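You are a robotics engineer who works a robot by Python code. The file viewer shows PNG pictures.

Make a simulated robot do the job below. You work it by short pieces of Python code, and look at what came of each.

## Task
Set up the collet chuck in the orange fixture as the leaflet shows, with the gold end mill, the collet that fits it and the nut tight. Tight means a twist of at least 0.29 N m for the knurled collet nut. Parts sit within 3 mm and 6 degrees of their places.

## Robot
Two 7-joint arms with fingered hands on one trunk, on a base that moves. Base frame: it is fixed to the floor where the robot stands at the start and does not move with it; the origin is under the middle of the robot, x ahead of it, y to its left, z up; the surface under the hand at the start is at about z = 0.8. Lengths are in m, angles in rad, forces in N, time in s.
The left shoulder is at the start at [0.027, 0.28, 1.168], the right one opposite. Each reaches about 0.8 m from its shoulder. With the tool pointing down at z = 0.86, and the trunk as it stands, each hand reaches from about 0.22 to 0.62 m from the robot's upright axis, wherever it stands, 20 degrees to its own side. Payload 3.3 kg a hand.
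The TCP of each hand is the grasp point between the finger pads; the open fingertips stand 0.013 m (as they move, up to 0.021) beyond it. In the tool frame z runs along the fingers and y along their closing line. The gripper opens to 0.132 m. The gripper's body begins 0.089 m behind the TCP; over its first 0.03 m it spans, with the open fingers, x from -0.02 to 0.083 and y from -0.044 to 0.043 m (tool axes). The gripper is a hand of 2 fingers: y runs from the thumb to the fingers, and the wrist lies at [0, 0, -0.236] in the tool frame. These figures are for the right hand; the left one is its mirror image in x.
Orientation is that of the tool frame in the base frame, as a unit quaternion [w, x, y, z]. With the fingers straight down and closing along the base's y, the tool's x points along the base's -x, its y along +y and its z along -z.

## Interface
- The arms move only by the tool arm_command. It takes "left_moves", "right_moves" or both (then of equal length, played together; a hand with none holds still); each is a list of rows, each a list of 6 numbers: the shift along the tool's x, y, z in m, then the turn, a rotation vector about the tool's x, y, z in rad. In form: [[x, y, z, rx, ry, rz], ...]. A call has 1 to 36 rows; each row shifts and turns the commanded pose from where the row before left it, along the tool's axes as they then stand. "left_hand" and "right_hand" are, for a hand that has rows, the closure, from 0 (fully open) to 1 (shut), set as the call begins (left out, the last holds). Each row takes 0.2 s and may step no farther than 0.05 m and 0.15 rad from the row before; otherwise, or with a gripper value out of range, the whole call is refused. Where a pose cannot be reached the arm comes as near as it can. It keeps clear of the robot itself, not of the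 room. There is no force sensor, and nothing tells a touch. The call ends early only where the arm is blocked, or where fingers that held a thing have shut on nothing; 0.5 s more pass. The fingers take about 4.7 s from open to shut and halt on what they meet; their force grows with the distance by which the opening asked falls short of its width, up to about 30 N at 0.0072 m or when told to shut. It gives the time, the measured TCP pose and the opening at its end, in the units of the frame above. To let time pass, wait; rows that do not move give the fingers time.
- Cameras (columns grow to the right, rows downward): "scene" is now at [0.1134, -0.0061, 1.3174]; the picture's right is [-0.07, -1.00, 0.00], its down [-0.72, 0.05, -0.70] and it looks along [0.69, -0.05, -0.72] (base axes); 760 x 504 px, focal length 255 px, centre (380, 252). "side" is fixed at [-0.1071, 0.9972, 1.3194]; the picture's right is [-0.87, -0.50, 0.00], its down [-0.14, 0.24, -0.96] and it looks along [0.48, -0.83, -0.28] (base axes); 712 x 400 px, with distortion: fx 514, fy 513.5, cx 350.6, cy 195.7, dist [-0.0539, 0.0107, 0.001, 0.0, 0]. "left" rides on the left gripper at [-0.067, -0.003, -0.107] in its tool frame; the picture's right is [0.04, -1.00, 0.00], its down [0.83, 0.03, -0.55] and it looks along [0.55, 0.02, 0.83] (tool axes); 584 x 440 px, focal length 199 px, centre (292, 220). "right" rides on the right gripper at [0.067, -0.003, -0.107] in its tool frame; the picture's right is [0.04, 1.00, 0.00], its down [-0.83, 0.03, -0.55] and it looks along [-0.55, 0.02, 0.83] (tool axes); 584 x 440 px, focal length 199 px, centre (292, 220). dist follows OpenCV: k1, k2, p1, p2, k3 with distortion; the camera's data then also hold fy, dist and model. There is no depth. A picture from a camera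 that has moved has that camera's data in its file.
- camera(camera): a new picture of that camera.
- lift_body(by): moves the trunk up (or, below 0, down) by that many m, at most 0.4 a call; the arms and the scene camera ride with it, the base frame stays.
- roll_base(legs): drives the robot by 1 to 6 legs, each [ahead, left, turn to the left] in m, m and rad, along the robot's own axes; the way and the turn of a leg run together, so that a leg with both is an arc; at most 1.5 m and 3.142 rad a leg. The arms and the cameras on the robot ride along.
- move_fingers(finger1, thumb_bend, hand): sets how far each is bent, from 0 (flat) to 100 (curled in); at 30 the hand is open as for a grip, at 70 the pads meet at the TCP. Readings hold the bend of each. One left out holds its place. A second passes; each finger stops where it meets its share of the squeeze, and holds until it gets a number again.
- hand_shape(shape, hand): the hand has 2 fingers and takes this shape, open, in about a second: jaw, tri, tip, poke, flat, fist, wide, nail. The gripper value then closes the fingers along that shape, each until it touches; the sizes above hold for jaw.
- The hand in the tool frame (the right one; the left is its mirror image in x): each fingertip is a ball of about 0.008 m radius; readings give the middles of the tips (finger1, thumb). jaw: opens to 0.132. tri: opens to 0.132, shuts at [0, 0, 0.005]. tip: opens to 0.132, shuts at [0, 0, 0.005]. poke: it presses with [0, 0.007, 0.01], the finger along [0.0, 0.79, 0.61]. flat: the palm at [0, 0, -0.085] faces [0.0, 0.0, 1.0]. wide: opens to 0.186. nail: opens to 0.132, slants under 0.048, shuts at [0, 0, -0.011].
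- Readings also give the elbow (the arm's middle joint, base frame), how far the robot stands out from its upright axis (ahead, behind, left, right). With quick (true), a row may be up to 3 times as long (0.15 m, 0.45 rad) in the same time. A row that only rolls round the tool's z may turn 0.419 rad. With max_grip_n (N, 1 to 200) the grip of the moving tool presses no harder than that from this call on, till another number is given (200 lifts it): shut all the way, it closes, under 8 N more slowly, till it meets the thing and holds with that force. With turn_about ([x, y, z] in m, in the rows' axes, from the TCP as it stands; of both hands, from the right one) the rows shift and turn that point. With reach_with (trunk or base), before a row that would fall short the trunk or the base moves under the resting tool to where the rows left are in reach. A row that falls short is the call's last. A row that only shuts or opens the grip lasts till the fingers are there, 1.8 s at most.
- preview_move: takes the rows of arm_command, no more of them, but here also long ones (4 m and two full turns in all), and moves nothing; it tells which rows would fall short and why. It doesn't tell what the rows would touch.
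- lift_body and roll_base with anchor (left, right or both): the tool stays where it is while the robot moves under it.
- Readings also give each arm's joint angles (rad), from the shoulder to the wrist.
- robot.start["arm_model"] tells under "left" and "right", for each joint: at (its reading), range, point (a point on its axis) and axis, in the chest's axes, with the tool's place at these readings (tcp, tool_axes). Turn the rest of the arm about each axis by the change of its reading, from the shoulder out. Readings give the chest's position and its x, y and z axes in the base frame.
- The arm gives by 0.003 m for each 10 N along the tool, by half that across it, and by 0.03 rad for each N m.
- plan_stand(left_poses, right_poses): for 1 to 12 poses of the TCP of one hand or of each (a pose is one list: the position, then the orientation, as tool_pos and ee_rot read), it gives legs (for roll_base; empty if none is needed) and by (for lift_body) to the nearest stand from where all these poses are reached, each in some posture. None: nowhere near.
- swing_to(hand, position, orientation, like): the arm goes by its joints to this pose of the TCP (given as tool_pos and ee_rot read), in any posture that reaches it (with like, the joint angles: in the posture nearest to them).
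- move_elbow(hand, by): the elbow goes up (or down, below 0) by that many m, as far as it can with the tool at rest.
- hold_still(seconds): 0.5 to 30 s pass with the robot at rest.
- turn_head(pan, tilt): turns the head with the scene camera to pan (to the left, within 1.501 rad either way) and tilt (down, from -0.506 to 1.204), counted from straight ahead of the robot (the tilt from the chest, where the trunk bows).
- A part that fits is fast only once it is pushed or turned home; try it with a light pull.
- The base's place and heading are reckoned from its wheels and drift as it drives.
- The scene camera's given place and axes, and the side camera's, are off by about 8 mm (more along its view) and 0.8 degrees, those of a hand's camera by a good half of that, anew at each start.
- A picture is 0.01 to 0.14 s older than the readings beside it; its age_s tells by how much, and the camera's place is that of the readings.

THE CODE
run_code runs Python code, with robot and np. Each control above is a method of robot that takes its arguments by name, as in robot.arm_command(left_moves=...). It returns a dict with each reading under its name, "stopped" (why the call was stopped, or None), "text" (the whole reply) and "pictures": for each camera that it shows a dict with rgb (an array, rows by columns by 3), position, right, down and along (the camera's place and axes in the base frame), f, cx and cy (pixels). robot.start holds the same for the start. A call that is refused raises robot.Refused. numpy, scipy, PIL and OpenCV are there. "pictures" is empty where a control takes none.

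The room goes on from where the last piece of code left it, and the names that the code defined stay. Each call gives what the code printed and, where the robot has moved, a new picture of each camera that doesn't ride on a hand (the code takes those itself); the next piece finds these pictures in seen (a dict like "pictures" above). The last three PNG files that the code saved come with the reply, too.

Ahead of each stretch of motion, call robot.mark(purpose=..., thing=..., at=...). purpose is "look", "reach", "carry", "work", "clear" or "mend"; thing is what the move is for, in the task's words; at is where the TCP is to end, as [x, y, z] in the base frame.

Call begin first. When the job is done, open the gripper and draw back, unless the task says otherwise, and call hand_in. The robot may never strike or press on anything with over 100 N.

Request:
begin()

```text
The code runs in /workdir/runs/start0.
clock: 0.0
left_tool_pos: [0.4022, 0.169, 1.1335]
left_ee_rot: [0.0, -0.001, 1.0, 0.0]
left_gripper_width: 0.132
left_shape: jaw
left_bend: [30.0, 30.0]
left_fingertips: [[0.0005, 0.0743, 0.0045], [-0.0003, -0.0752, 0.0053]]
left_joint angles: [2.553, 0.084, -2.169, 1.312, -1.461, 1.019, -2.161]
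left_elbow: [0.2088, 0.2802, 1.395]
right_tool_pos: [0.3901, -0.1258, 1.0916]
right_ee_rot: [-0.001, 0.0, 1.0, 0.0]
right_gripper_width: 0.1319
right_shape: jaw
right_bend: [30.0, 30.0]
right_fingertips: [[-0.0001, 0.0739, 0.0055], [0.0003, -0.0742, 0.0054]]
right_joint angles: [2.41, 0.098, -1.929, 1.431, -1.461, 0.824, 1.229]
right_elbow: [0.2366, -0.2821, 1.3723]
trunk travel left (down, up): [-0.449, 0.311]
robot x, y, heading: [-0.0002, 0.0022, -0.001]
stands out: [0.494, 0.28, 0.353, 0.348]
chest position: [0.0118, 0.0004, 1.1672]
chest axes: [[0.9993, 0.0, -0.0372], [0.0, 1.0, -0.0001], [0.0372, 0.0001, 0.9993]]
head pan, tilt: [-0.072, 0.798]
at 0 s; pictures: scene, side
```

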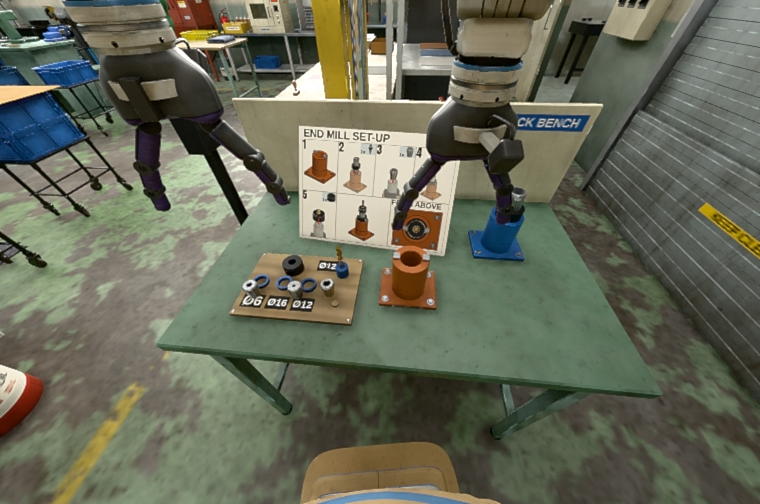

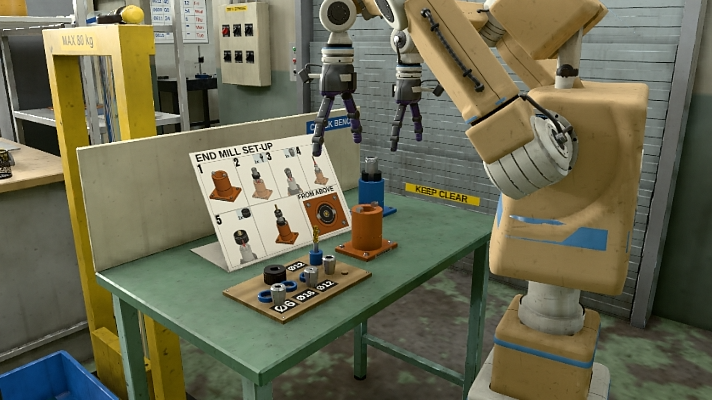

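```python
from PIL import Image
import cv2, os
print(os.getcwd())
P={}
for c in ['scene','side','left','right']:
    r=robot.camera(camera=c)
    P[c]=r['pictures'][c]
    print(c,{k:v for k,v in P[c].items() if k!='rgb'})
def crop(p,box,s,name):
    im=Image.fromarray(p['rgb'] if isinstance(p,dict) else p).crop(box)
    im=im.resize((int(im.width*s),int(im.height*s)),Image.LANCZOS); im.save(name)
crop(P['left'],(0,0,584,440),2,'l.png')
crop(P['right'],(0,0,584,440),2,'r.png')
crop(P['scene'],(290,115,470,265),7,'a.png')
print(robot.start['arm_model'])
```

```text
/workdir/runs/start0
scene {'position': array([ 0.1134, -0.0061,  1.3174]), 'right': array([-7.100e-02, -9.975e-01,  4.000e-04]), 'down': array([-0.7165,  0.0507, -0.6958]), 'along': array([ 0.694 , -0.0496, -0.7183]), 'f': 255.3, 'cx': 380.0, 'cy': 252.0, 'age_s': 0.082}
side {'position': array([-0.1071,  0.9972,  1.3194]), 'right': array([-0.8652, -0.5015,  0.    ]), 'down': array([-0.1415,  0.244 , -0.9594]), 'along': array([ 0.4811, -0.83  , -0.2821]), 'f': 514.0, 'cx': 350.6, 'cy': 195.7, 'fy': 513.5, 'dist': array([-0.0539,  0.0107,  0.001 ,  0.    ,  0.    ]), 'model': 'radial', 'age_s': 0.106}
left {'position': array([0.4697, 0.166 , 1.2403]), 'right': array([-4.110e-02, -9.992e-01, -4.000e-04]), 'down': array([-0.8323,  0.034 ,  0.5533]), 'along': array([-0.5529,  0.023 , -0.833 ]), 'f': 199.1, 'cx': 292.0, 'cy': 220.0, 'age_s': 0.104}
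right {'position': array([ 0.3231, -0.13  ,  1.1993]), 'right': array([-4.120e-02,  9.992e-01, -5.000e-04]), 'down': array([0.8336, 0.0347, 0.5513]), 'along': array([ 0.5509,  0.0223, -0.8343]), 'f': 199.1, 'cx': 292.0, 'cy': 220.0, 'age_s': 0.082}
{'left': {'at': [2.55394, 0.08343, -2.16979, 1.31196, -1.46067, 1.0191, -2.16037], 'range': [[-1.15192, 2.96706], [-0.40143, 2.56563], [-2.56563, 2.56563], [0.03491, 2.51327], [-1.46608, 1.46608], [-2.00713, 2.00713], [-3.00197, 3.00197]], 'point': [[0.0155, 0.2141, 0.0009], [0.0155, 0.2801, 0.0009], [0.0635, 0.2874, 0.0735], [0.1899, 0.281, 0.2358], [0.3264, 0.136, 0.254], [0.378, 0.1695, 0.219], [0.3802, 0.1695, 0.164]], 'axis': [[0.0, -1.0, -0.0001], [-0.8343, -0.0001, 0.5513], [-0.5494, -0.0832, -0.8314], [0.6631, 0.5619, -0.4944], [-0.401, -0.2911, -0.8686], [-0.5554, 0.8313, -0.0223], [-0.0404, -0.0002, 0.9992]], 'slides': [False, False, False, False, False, False, False], 'tcp': [0.3875, 0.1695, -0.0172], 'tool_axes': [[-0.9992, 0.0002, -0.0404], [0.0002, 1.0, 0.0002], [0.0404, 0.0002, -0.9992]]}, 'right': {'at': [2.41013, 0.09791, -1.92807, 1.4303, -1.46154, 0.8238, 1.22871], 'range': [[-1.15192, 2.96706], [-0.40143, 2.56563], [-2.56563, 2.56563], [0.03491, 2.51327], [-1.46608, 1.46608], [-2.00713, 2.00713], [-3.00197, 3.00197]], 'point': [[0.0155, -0.2143, 0.0008], [0.0155, -0.2803, 0.0008], [0.0734, -0.2889, 0.0657], [0.2174, -0.2824, 0.2126], [0.3162, -0.1088, 0.2225], [0.367, -0.1263, 0.1764], [0.3692, -0.1263, 0.1215]], 'axis': [[0.0, -1.0, -0.0001], [0.7468, 0.0001, -0.6651], [0.6619, -0.0979, 0.7432], [-0.6768, 0.348, 0.6487], [0.6103, -0.2275, 0.7588], [0.3354, 0.942, 0.0127], [0.0399, -0.0008, -0.9992]], 'slides': [False, False, False, False, False, False, False], 'tcp': [0.3764, -0.1264, -0.0597], 'tool_axes':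 [[-0.9992, 0.0002, -0.0399], [0.0002, 1.0, -0.0008], [0.0399, -0.0008, -0.9992]]}}
at 0 s; pictures: l.png, r.png, a.png
```

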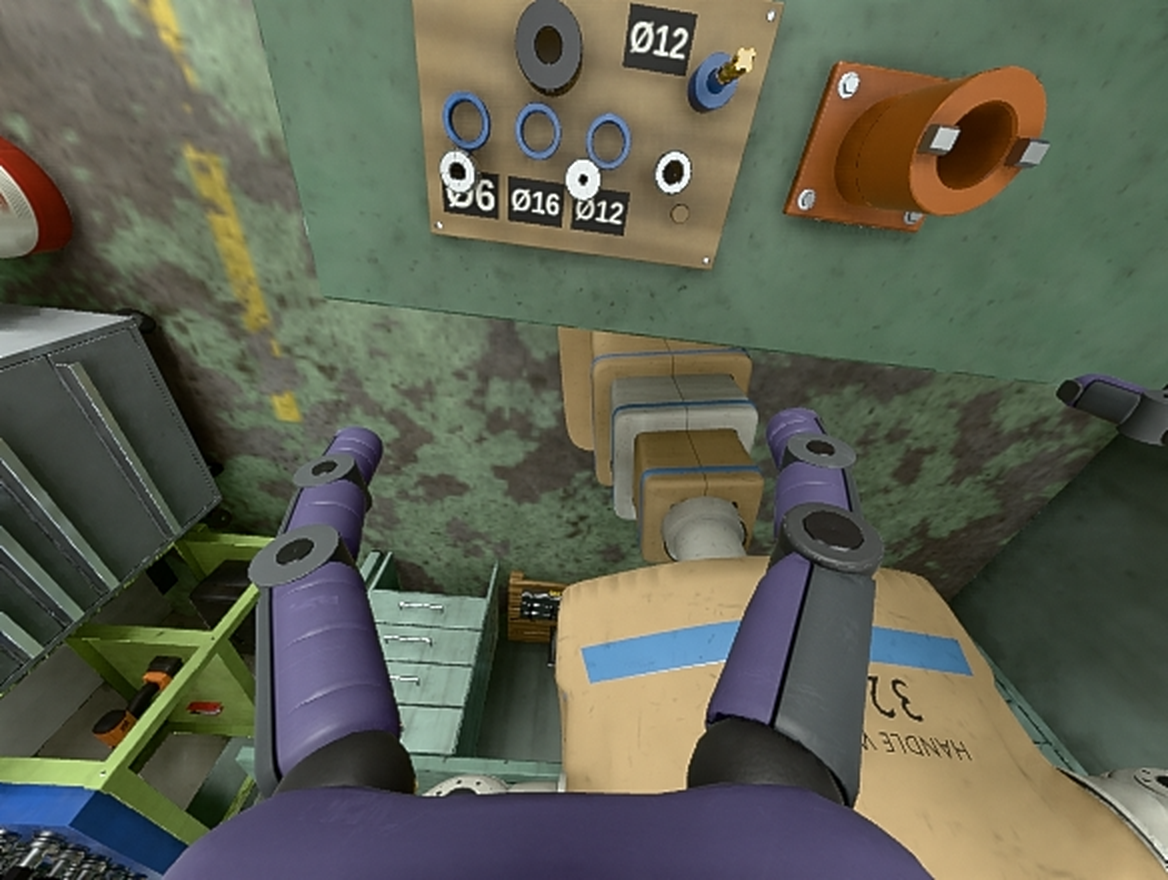

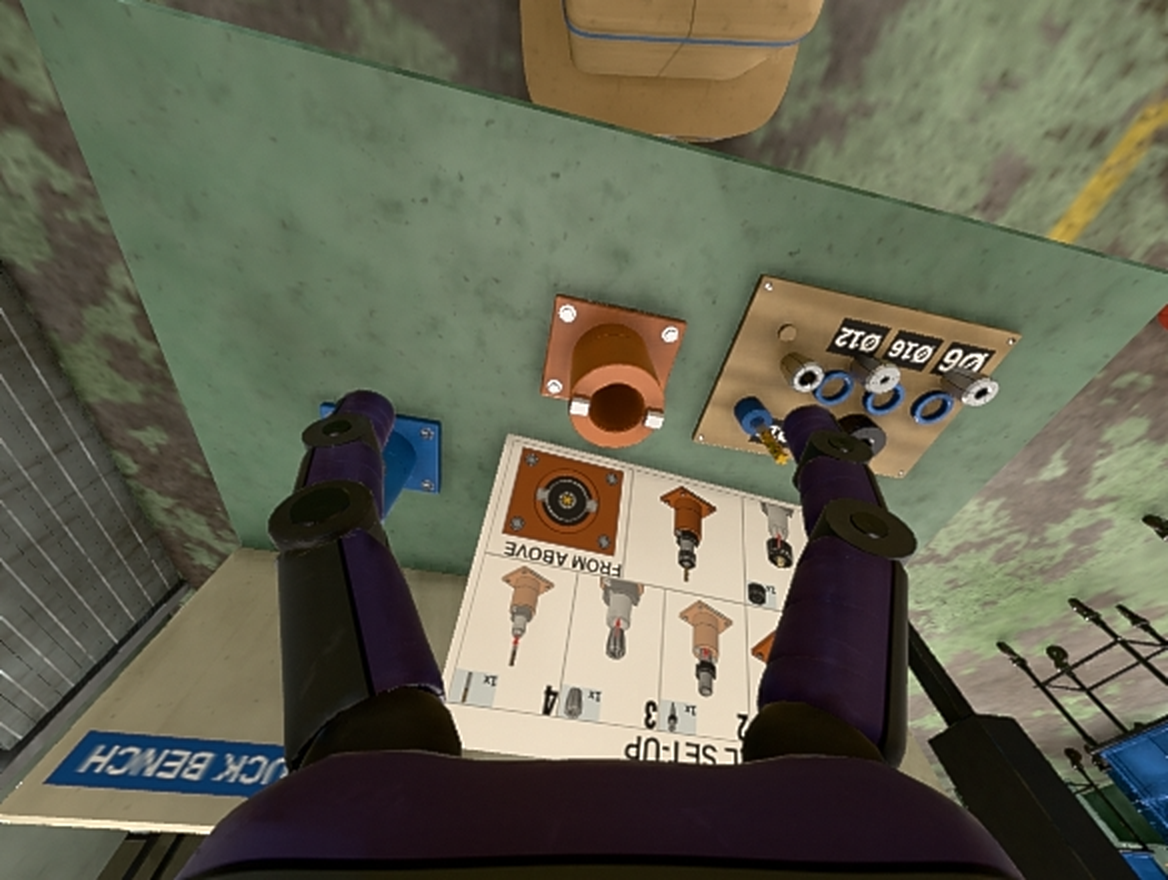

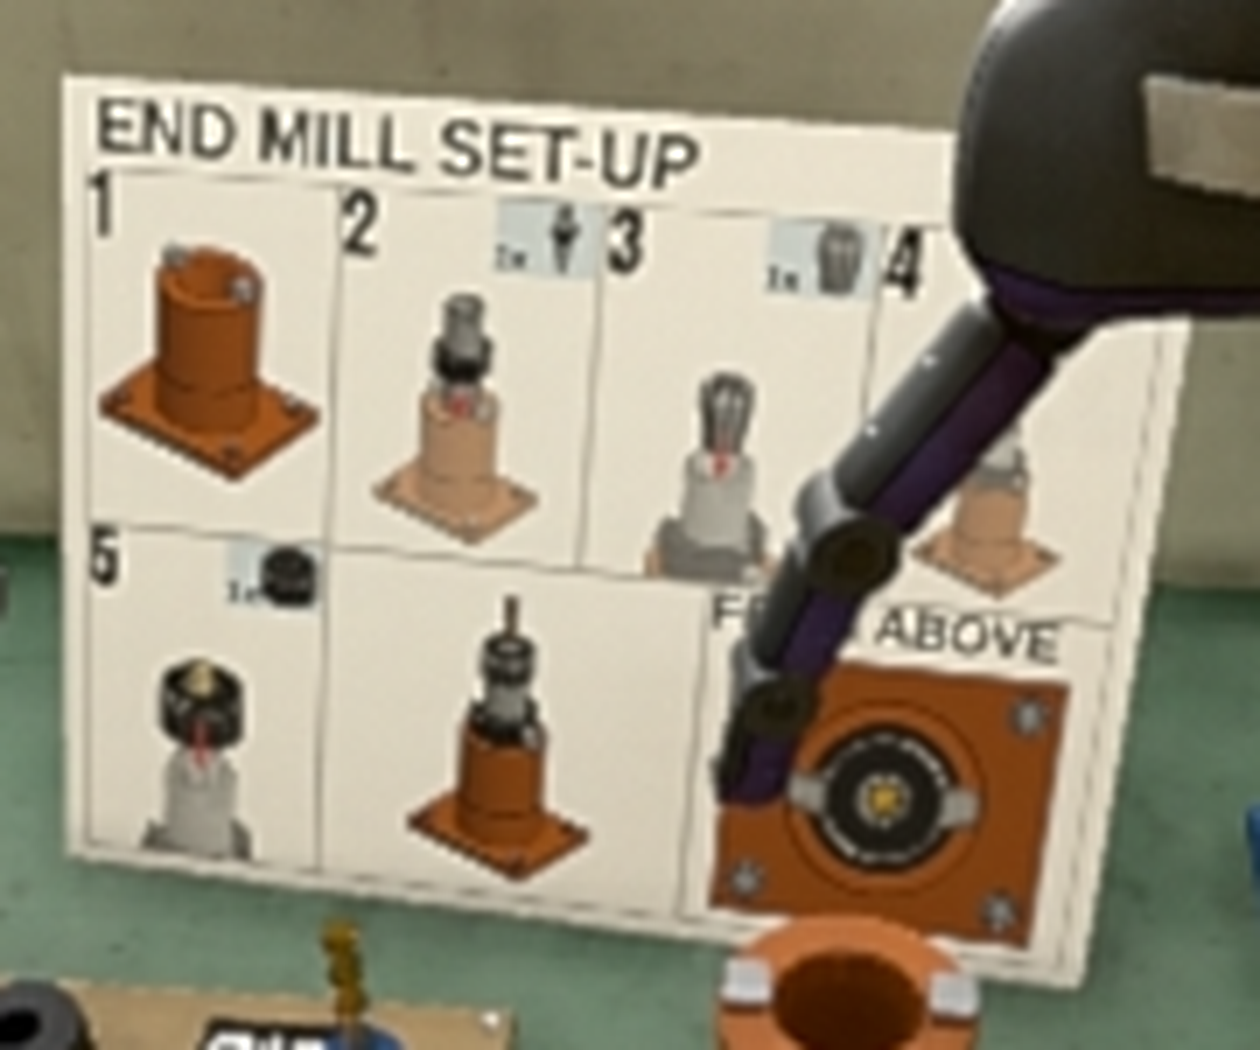

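```python
crop(P['left'],(200,0,400,140),7,'l.png')
im=Image.fromarray(P['right']['rgb']).crop((215,210,405,390)).rotate(180); im.resize((im.width*7,im.height*7),Image.LANCZOS).save('r.png')
crop(P['side'],(180,130,420,330),6,'a.png')
```

```text
at 0 s; pictures: l.png, r.png, a.png
```

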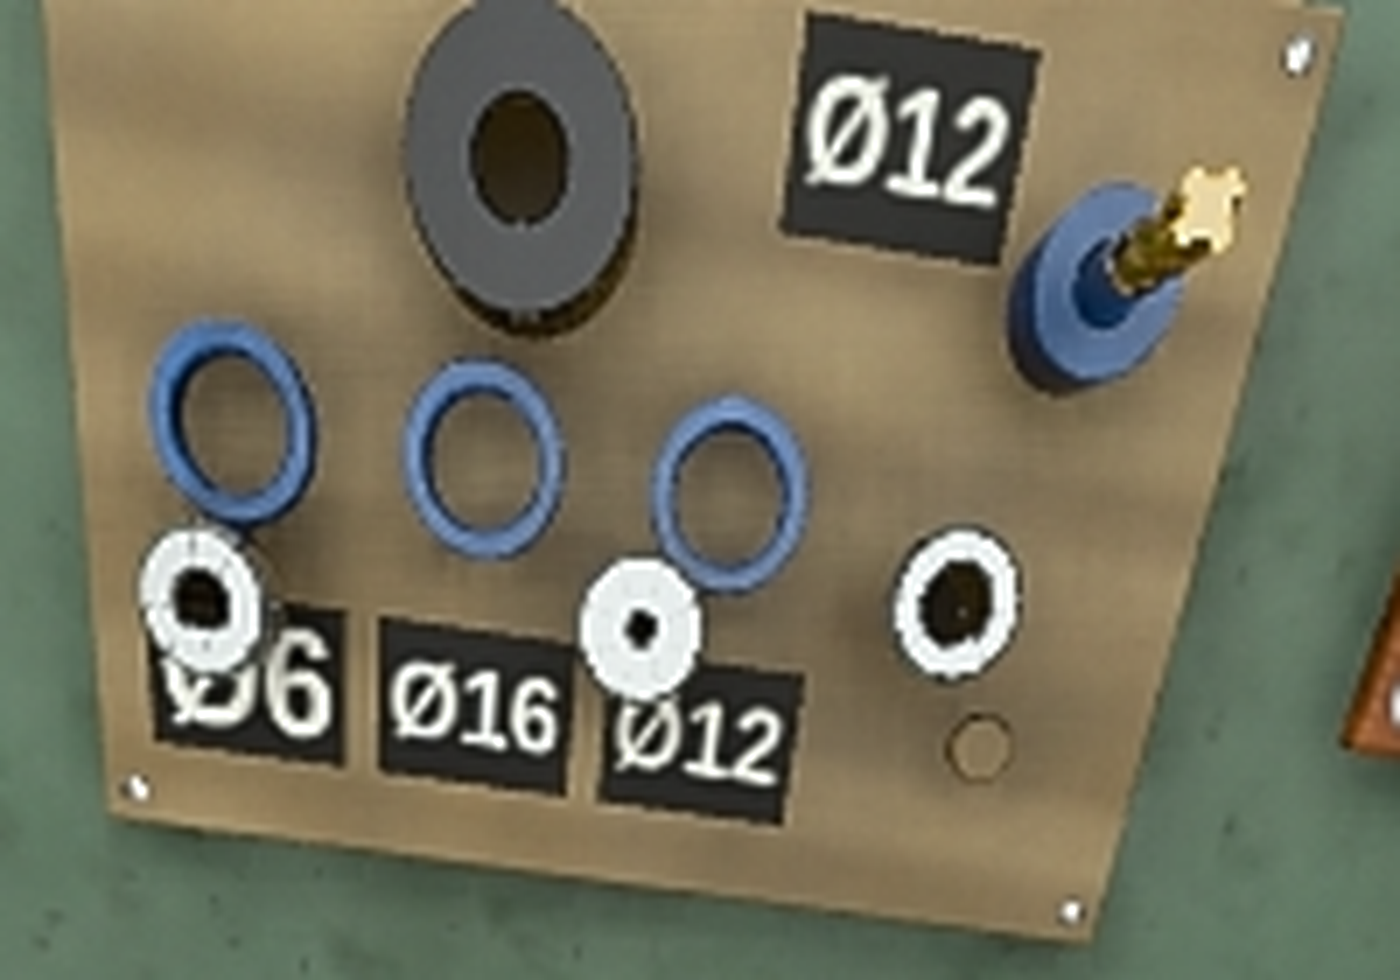

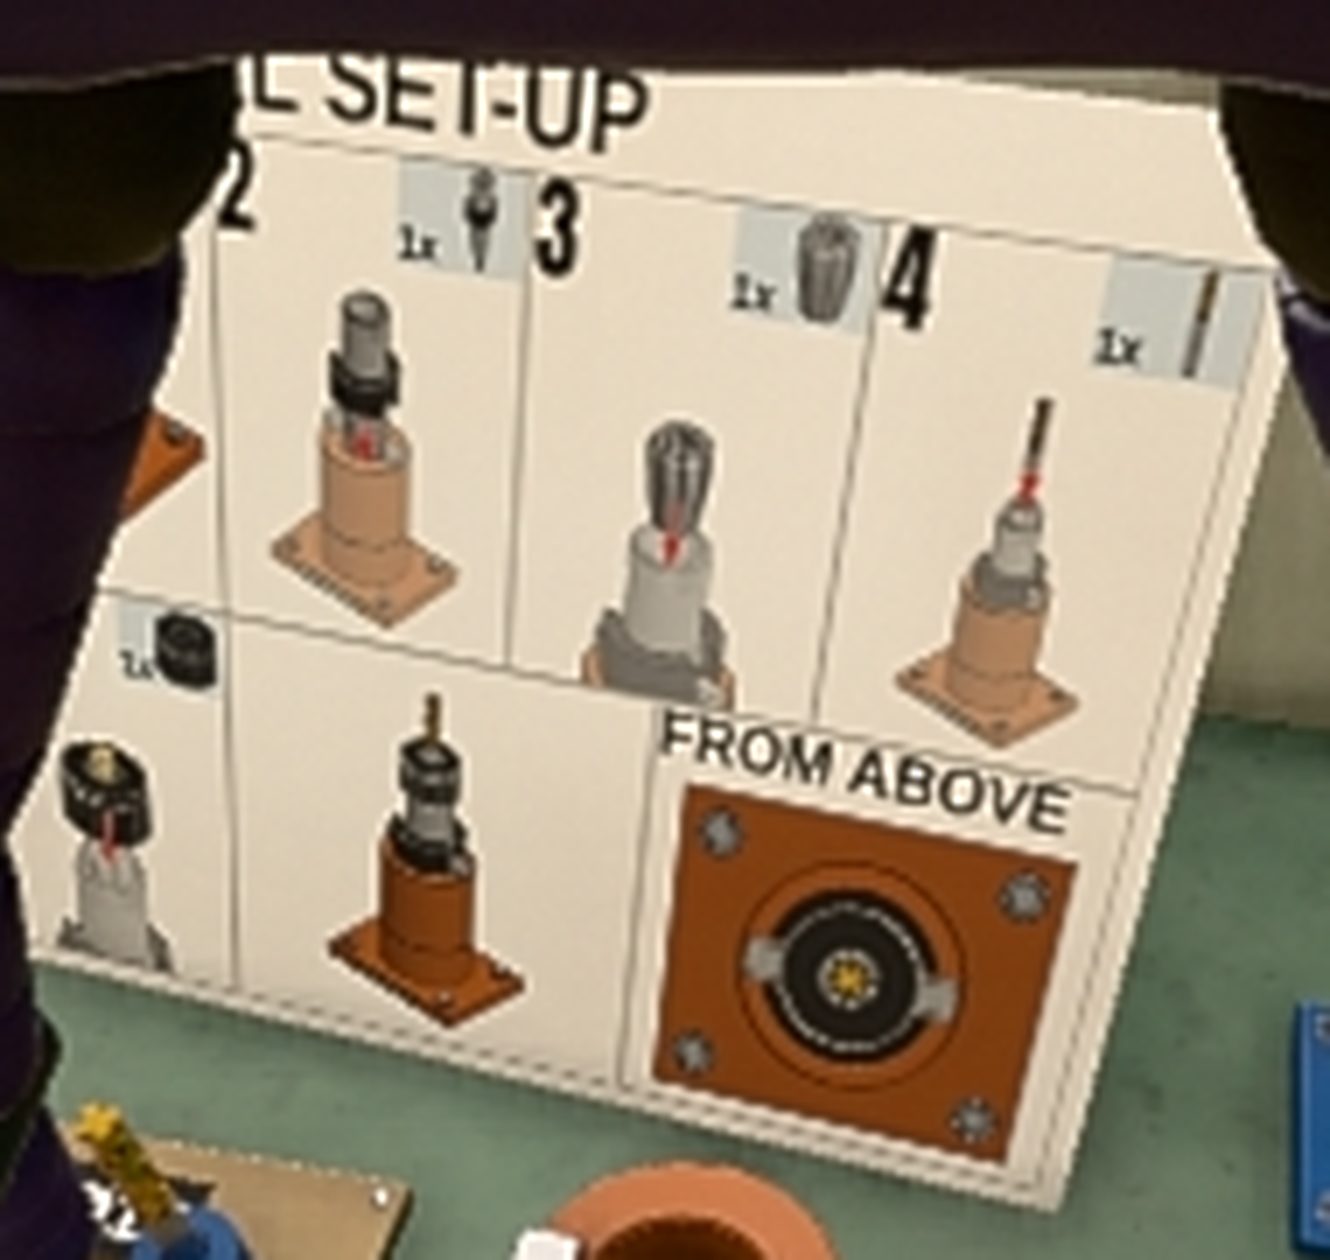

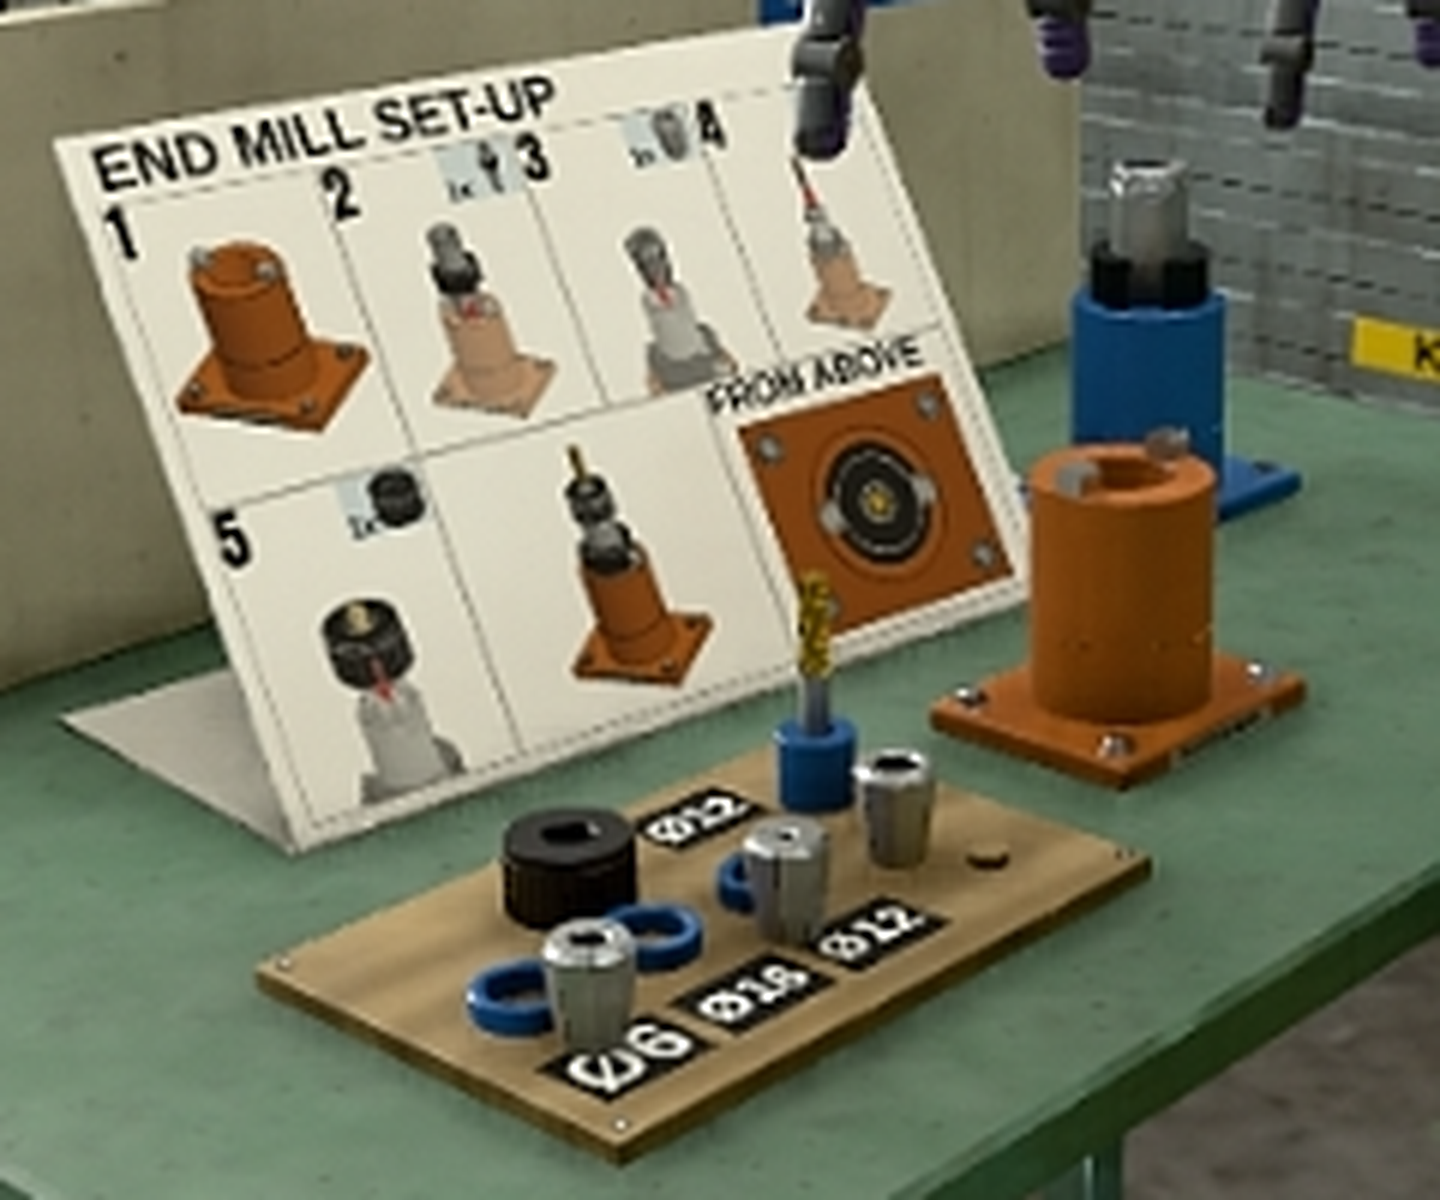

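```python
crop(P['scene'],(460,170,540,270),12,'l.png')
crop(P['side'],(325,145,410,270),10,'r.png')
crop(P['scene'],(225,235,445,330),7,'a.png')
```

```text
at 0 s; pictures: l.png, r.png, a.png
```

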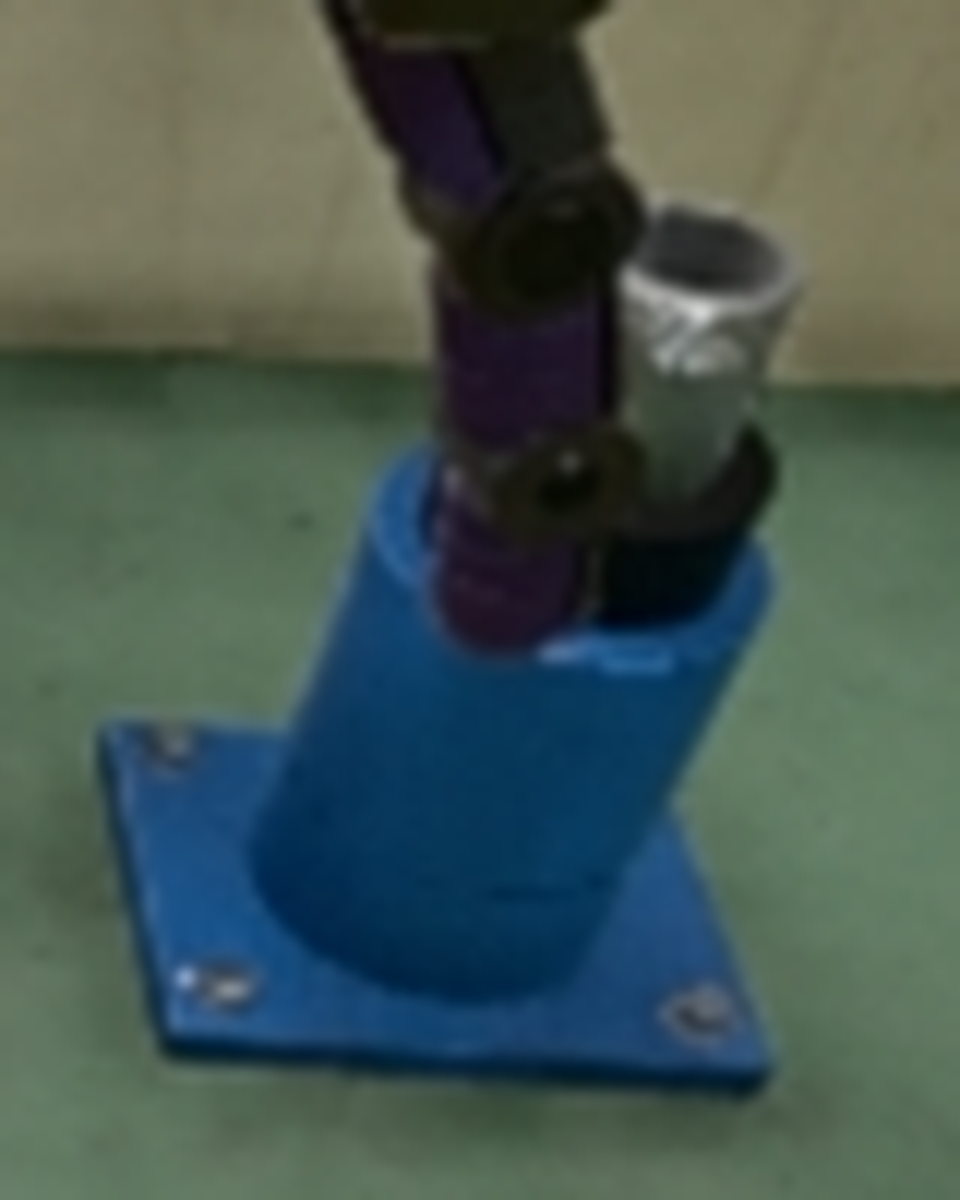

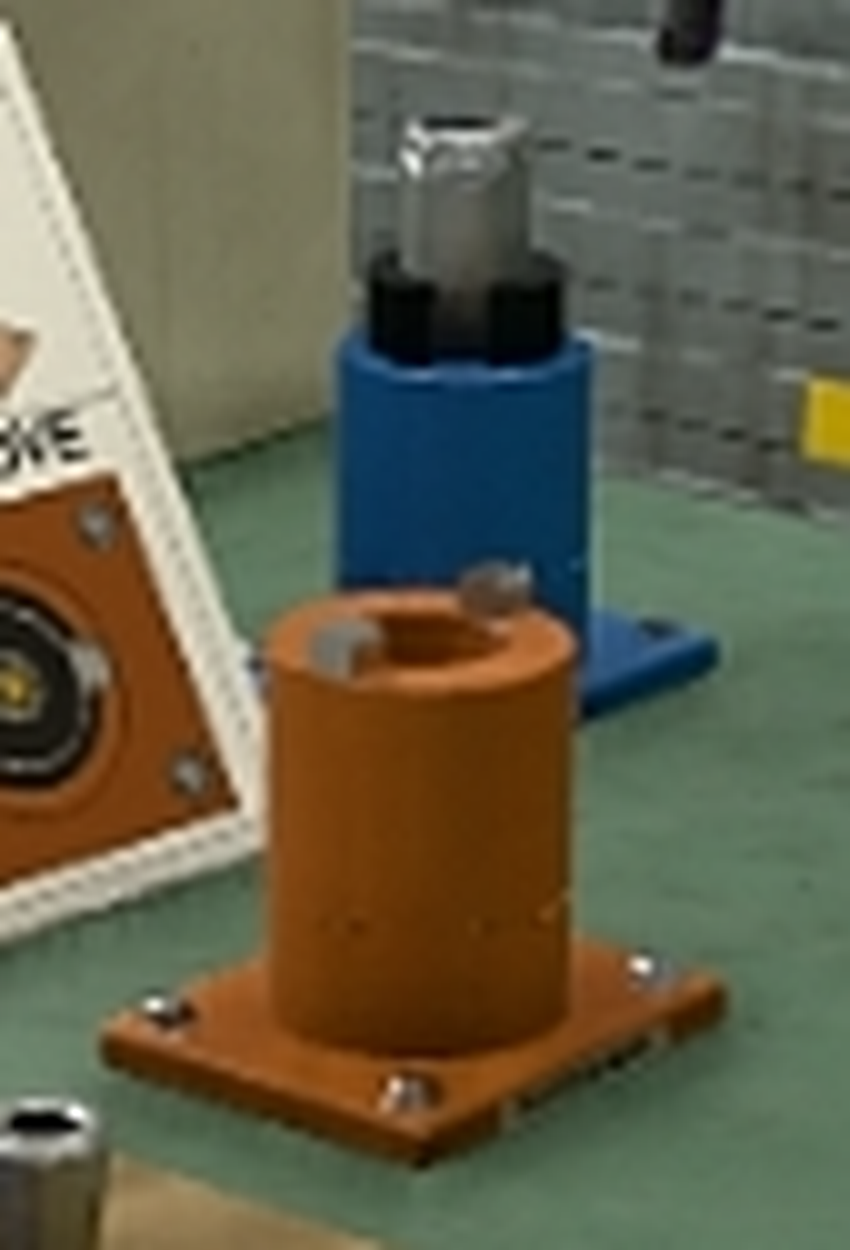

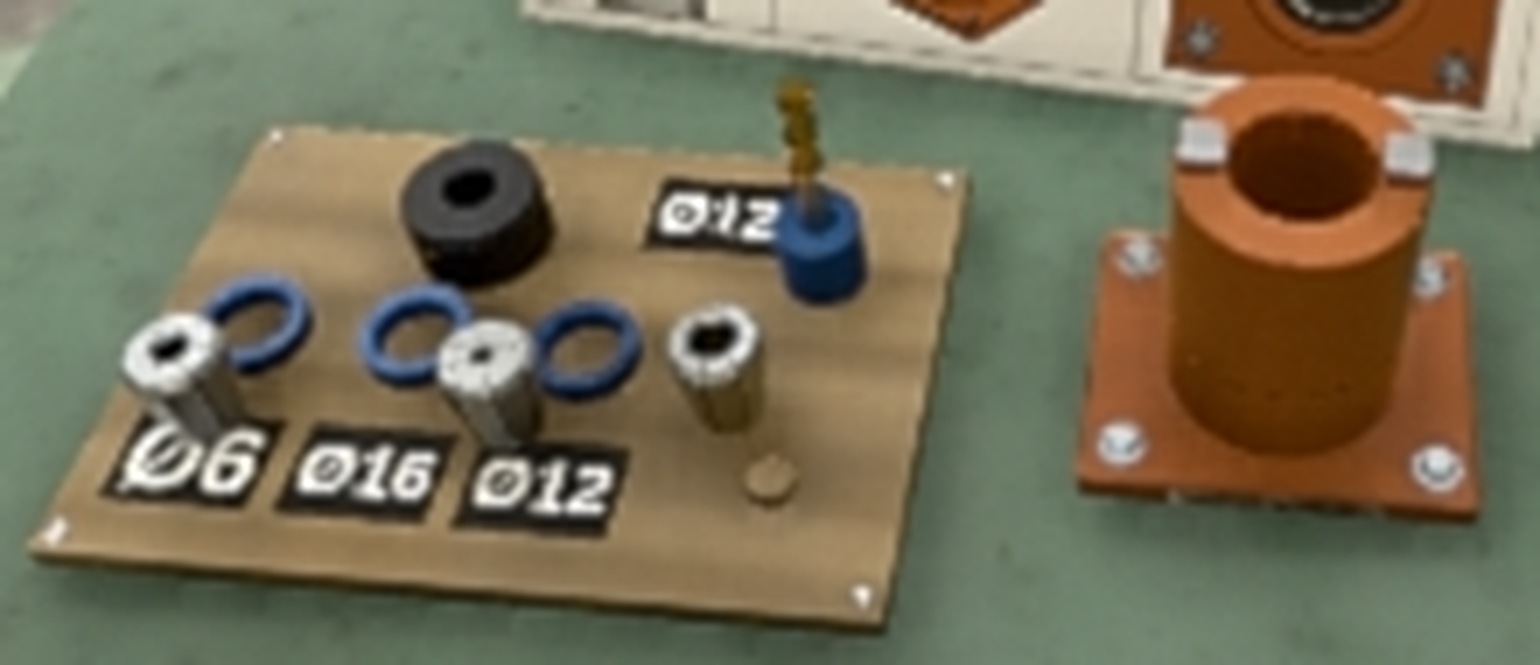

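```python
crop(P['right'],(340,130,520,245),8,'l.png')
crop(P['right'],(150,135,355,255),7,'r.png')
crop(P['left'],(385,20,535,125),10,'a.png')
```

```text
at 0 s; pictures: l.png, r.png, a.png
```

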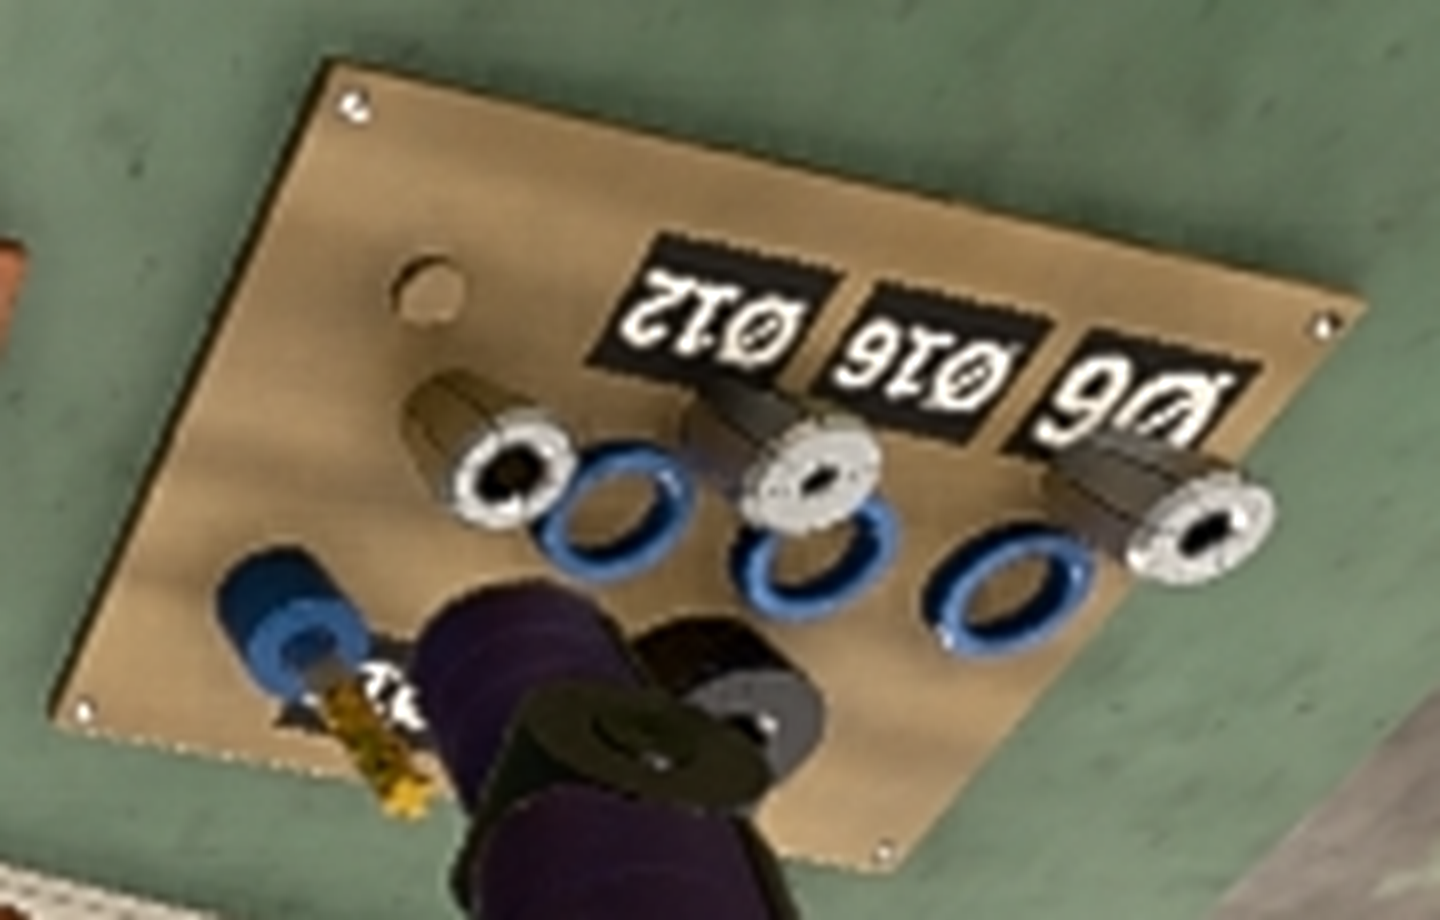

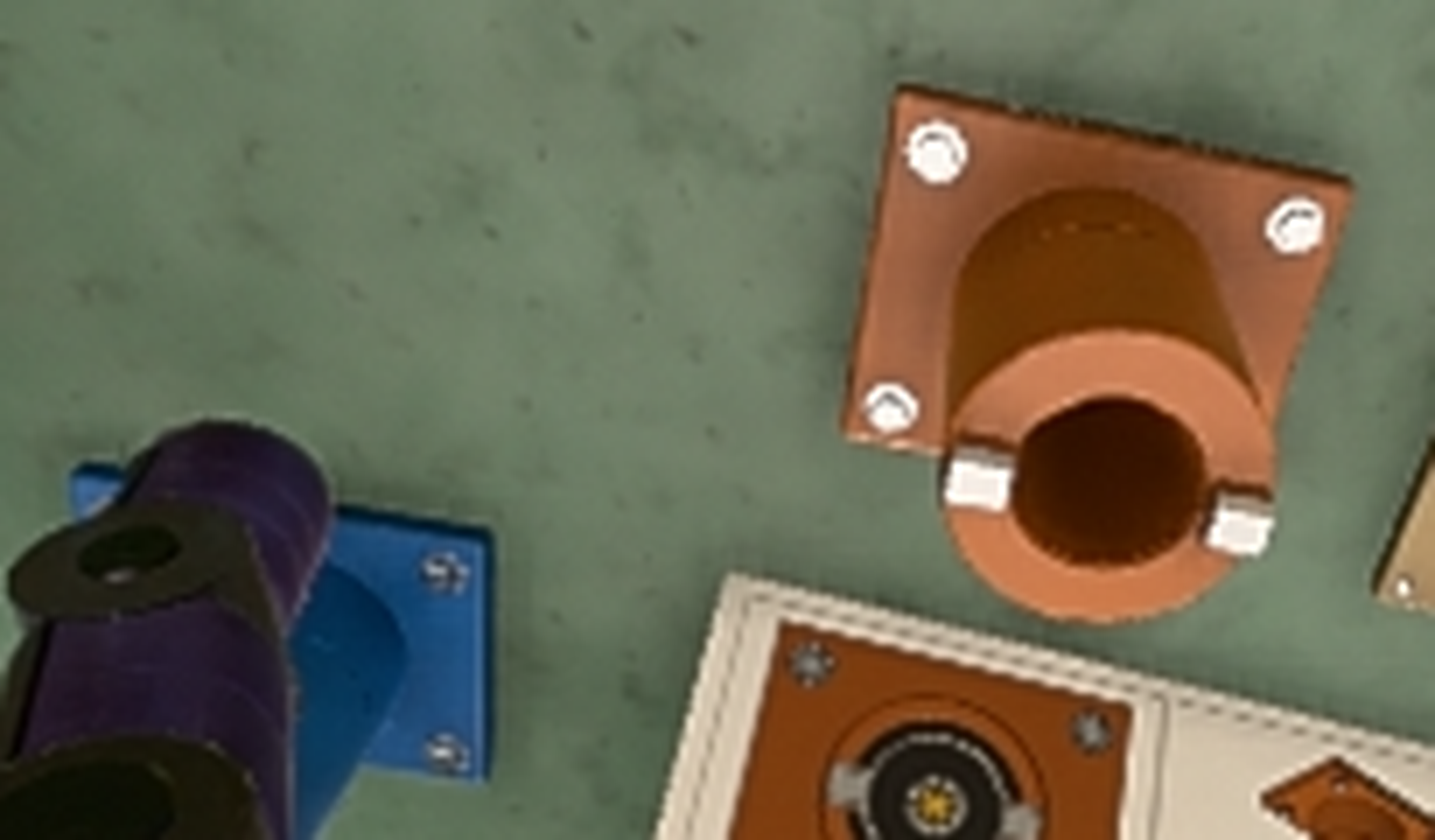

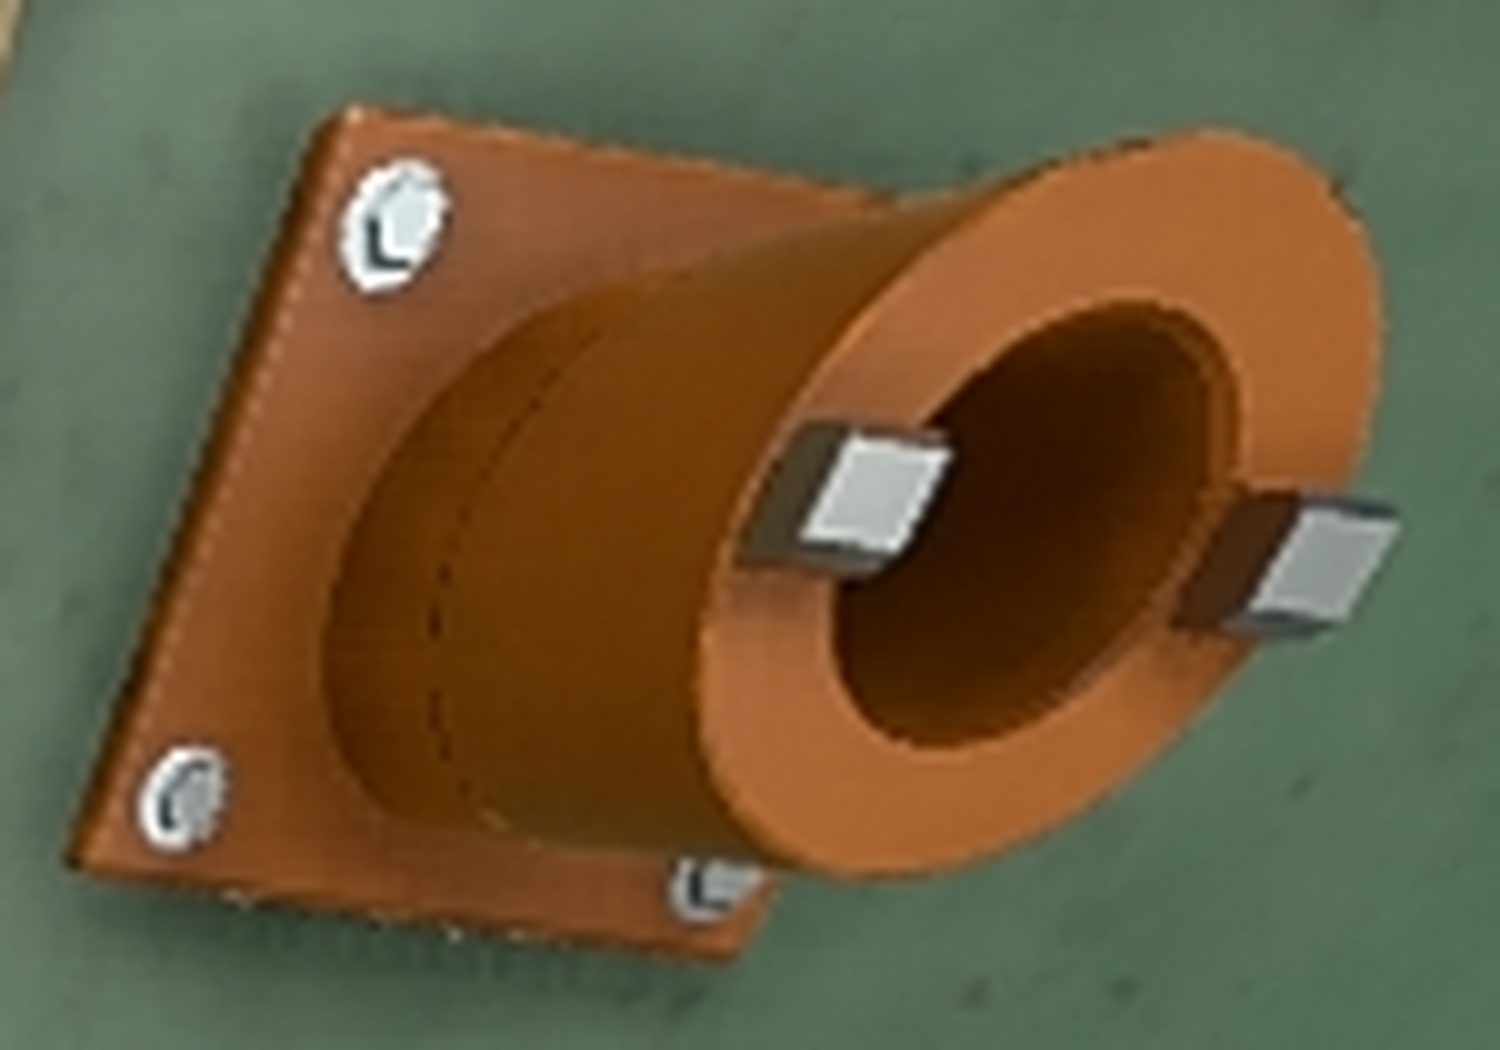

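```python
from scipy.spatial.transform import Rotation as Rot
from scipy.optimize import least_squares
np.set_printoptions(precision=4,suppress=True,linewidth=160)
CAMS=['scene','side','left','right']
ERR={c:np.zeros(6) for c in CAMS}
PICS={}
for c in CAMS:
    P[c]['cam']=c; PICS[c+'0']=P[c]
def campose(p,E=None):
    e=(E or ERR)[p['cam']]
    R=np.array([p['right'],p['down'],p['along']]).T
    U,_,Vt=np.linalg.svd(R); R=U@Vt
    return np.array(p['position'])+R@e[:3], R@Rot.from_rotvec(e[3:]).as_matrix()
def proj(p,X,E=None):
    t,R=campose(p,E); q=(np.atleast_2d(X)-t)@R
    x=q[:,0]/q[:,2]; y=q[:,1]/q[:,2]
    if 'dist' in p:
        k1,k2,p1,p2,k3=p['dist']; r2=x*x+y*y; g=1+k1*r2+k2*r2**2+k3*r2**3
        x,y=x*g+2*p1*x*y+p2*(r2+2*x*x), y*g+p1*(r2+2*y*y)+2*p2*x*y
    o=np.c_[p['f']*x+p['cx'],p.get('fy',p['f'])*y+p['cy']]
    return o[0] if np.ndim(X)==1 else o
def ray(p,uv):
    t,R=campose(p)
    x=(uv[0]-p['cx'])/p['f']; y=(uv[1]-p['cy'])/p.get('fy',p['f'])
    if 'dist' in p:
        x,y=cv2.undistortPoints(np.array([[[x,y]]]),np.eye(3),np.array(p['dist']))[0,0]
    d=R@np.array([x,y,1]); return t,d/np.linalg.norm(d)
def onz(p,uv,z):
    t,d=ray(p,uv); return t+d*(z-t[2])/d[2]
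OBS=[]
def add(pic,o,s,sig=0.4,**k):
    for n,(U,V) in k.items(): OBS.append((pic,n,np.array([o[0]+U/s,o[1]+V/s]),sig))
add('scene0',(225,235),7,bNL=(55,533),bNR=(861,597),bFL=(276,137),bFR=(946,181),c12=(171,349),c6=(483,356),c16=(712,339),nut=(468,188),mill=(795,93),peg=(770,477),fNL=(1121,443),fNR=(1437,468),fFL=(1139,256),fFR=(1427,276),kL=(1202,139),kR=(1409,151),hole=(1304,165))
add('left0',(200,0),7,bNL=(137,788),bNR=(1072,911),bFR=(1298,55),c12=(201,598),c6=(641,627),c16=(957,603),nut=(521,157),mill=(1207,209),peg=(980,748))
add('left0',(385,20),10,fFL=(395,225),fNL=(183,797),kL=(877,494),kR=(1325,566))
add('right0',(340,130),8,bNR=(354,105),bNL=(1326,325),bFR=(84,711),bFL=(884,851),c16=(513,472),c6=(818,479),c12=(1205,532),mill=(408,797),peg=(431,291))
add('right0',(150,135),7,fNR=(937,153),fNL=(1295,225),fFR=(891,406),kR=(977,484),kL=(1239,530),hole=(1110,483),uNL=(444,573),uFL=(445,752))
add('side0',(180,130),6,bNL=(621,1124),bNR=(1125,853),bFL=(283,962),c12=(588,937),c6=(787,834),c16=(895,763),nut=(569,830),mill=(815,575),peg=(987,853))
add('side0',(325,145),10,fNL=(408,1093),fNR=(650,971),fFL=(167,1015),kL=(348,625),kR=(497,567),htop=(463,125),uNR=(660,632))
add('scene0',(460,170),12,uFL=(168,748),uNL=(225,985),uNR=(700,1015),htop=(708,250))
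PT={}
def tri(obs):
    A=np.zeros((3,3));b=np.zeros(3)
    for pic,uv in obs:
        t,d=ray(PICS[pic],uv); M=np.eye(3)-np.outer(d,d); A+=M;b+=M@t
    return np.linalg.solve(A,b)
SAMEZ=[['bNL','bNR','bFL','bFR'],['fNL','fNR','fFL','fFR'],['c12','c6','c16'],['kL','kR'],['uNL','uFL','uNR']]
KNOWN=[]
def BA(verbose=True):
    names=sorted(set(o[1] for o in OBS))
    X0=[tri([(o[0],o[2]) for o in OBS if o[1]==n]) for n in names]
    x0=np.r_[np.concatenate([ERR[c] for c in CAMS]),np.concatenate(X0)]
    def un(x): return {c:x[6*i:6*i+6] for i,c in enumerate(CAMS)},{n:x[24+3*i:27+3*i] for i,n in enumerate(names)}
    def f(x):
        E,X=un(x); r=[]
        for pic,n,uv,s in OBS: r+=list((proj(PICS[pic],X[n],E)-uv)/s)
        for pic,Xk,uv,s in KNOWN: r+=list((proj(PICS[pic],Xk,E)-uv)/s)
        for c in CAMS:
            k=1 if c in('scene','side') else .55
            r+=list(E[c]/(k*np.array([.005,.005,.008,.009,.009,.009])))
        for g in SAMEZ:
            zs=np.array([X[n][2] for n in g]); r+=list((zs-zs.mean())/.0003)
        return np.array(r)
    s=least_squares(f,x0,x_scale=.01,loss='soft_l1',f_scale=2)
    E,X=un(s.x); ERR.update(E); PT.update(X)
    sd=np.sqrt(np.diag(np.linalg.inv(s.jac.T@s.jac))); SE,SX=un(sd)
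    if verbose:
        for c in CAMS: print(c,E[c],SE[c])
        for n in names: print(n,X[n],SX[n])
        for pic,n,uv,sg in OBS:
            e=proj(PICS[pic],X[n])-uv
            if np.linalg.norm(e)>.7: print('res',pic,n,e)
        for pic,Xk,uv,sg in KNOWN: print('known',pic,proj(PICS[pic],Xk)-uv)
BA()
S=robot.start
def Rq(q): return Rot.from_quat([q[1],q[2],q[3],q[0]]).as_matrix()
def tips(r,h): return np.array(r[h+'_tool_pos'])+np.array(r[h+'_fingertips'])@Rq(r[h+'_ee_rot']).T
for h in ['left','right']:
    for c in CAMS: print(h,c,proj(P[c],tips(S,h)).ravel())
print(S.keys())
```

```text
scene [ 0.0028 -0.0061  0.0047 -0.0125 -0.0124  0.0026] [0.0027 0.0033 0.0031 0.0048 0.0041 0.0027]
side [ 0.0004  0.0028 -0.0024 -0.0041 -0.0012 -0.0064] [0.0038 0.0041 0.0071 0.0032 0.0032 0.0037]
left [ 0.0013 -0.0011 -0.0024  0.0061 -0.004  -0.0007] [0.0022 0.0024 0.0026 0.0045 0.0036 0.0034]
right [ 0.0021 -0.0022 -0.0031 -0.0046  0.0004  0.0001] [0.0024 0.0024 0.0027 0.0039 0.0033 0.0028]
bFL [0.6121 0.2791 0.8117] [0.0034 0.0028 0.0037]
bFR [0.5696 0.0199 0.8118] [0.0031 0.0024 0.0037]
bNL [0.4408 0.3072 0.8118] [0.0027 0.0028 0.0037]
bNR [0.3991 0.0475 0.8119] [0.0026 0.0022 0.0037]
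c12 [0.482  0.2687 0.8504] [0.0027 0.0026 0.0034]
c16 [0.4732 0.0933 0.8504] [0.0027 0.0022 0.0035]
c6 [0.4718 0.1669 0.8505] [0.0027 0.0023 0.0034]
fFL [ 0.5263 -0.0499  0.815 ] [0.003  0.0025 0.0038]
fFR [ 0.5091 -0.1516  0.8151] [0.0031 0.0029 0.0038]
fNL [ 0.4478 -0.037   0.815 ] [0.0028 0.0024 0.0038]
fNR [ 0.4316 -0.1392  0.8151] [0.0028 0.0028 0.0038]
hole [ 0.4771 -0.0944  0.9154] [0.0033 0.0025 0.0043]
htop [ 0.61   -0.3613  0.9811] [0.0047 0.0051 0.0039]
kL [ 0.4834 -0.0645  0.9239] [0.0027 0.0024 0.0032]
kR [ 0.4735 -0.1255  0.924 ] [0.0027 0.0026 0.0032]
mill [0.5295 0.0632 0.9054] [0.0028 0.0022 0.0033]
nut [0.5548 0.1882 0.8405] [0.003  0.0024 0.0037]
peg [0.4414 0.0782 0.8153] [0.0027 0.0022 0.0037]
uFL [ 0.6522 -0.3116  0.8161] [0.005  0.0045 0.0049]
uNL [ 0.5747 -0.2988  0.8161] [0.0042 0.0043 0.0049]
uNR [ 0.5575 -0.401   0.8161] [0.0043 0.0055 0.0049]
left scene [166.521  204.3219 287.1575 198.8461]
left side [316.8975 151.2685 357.2494 139.0151]
left left [181.0052 219.4486 404.7196 209.7539]
left right [935.8669 292.2092 681.5275 285.2386]
right scene [399.7639 224.5908 504.2785 219.4785]
right side [393.1366 148.008  418.6906 138.2737]
right left [551.5497 191.3997 735.8776 185.2281]
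right right [398.8399 216.7752 179.6532 208.6055]
dict_keys(['stopped', 'text', 'clock', 'left_tool_pos', 'left_ee_rot', 'left_gripper_width', 'left_shape', 'left_bend', 'left_fingertips', 'left_joint angles', 'left_elbow', 'right_tool_pos', 'right_ee_rot', 'right_gripper_width', 'right_shape', 'right_bend', 'right_fingertips', 'right_joint angles', 'right_elbow', 'trunk travel left (down, up)', 'robot x, y, heading', 'stands out', 'chest position', 'chest axes', 'head pan, tilt', 'pictures', 'arm_model'])
at 0 s; pictures: none, as the robot has not moved
```

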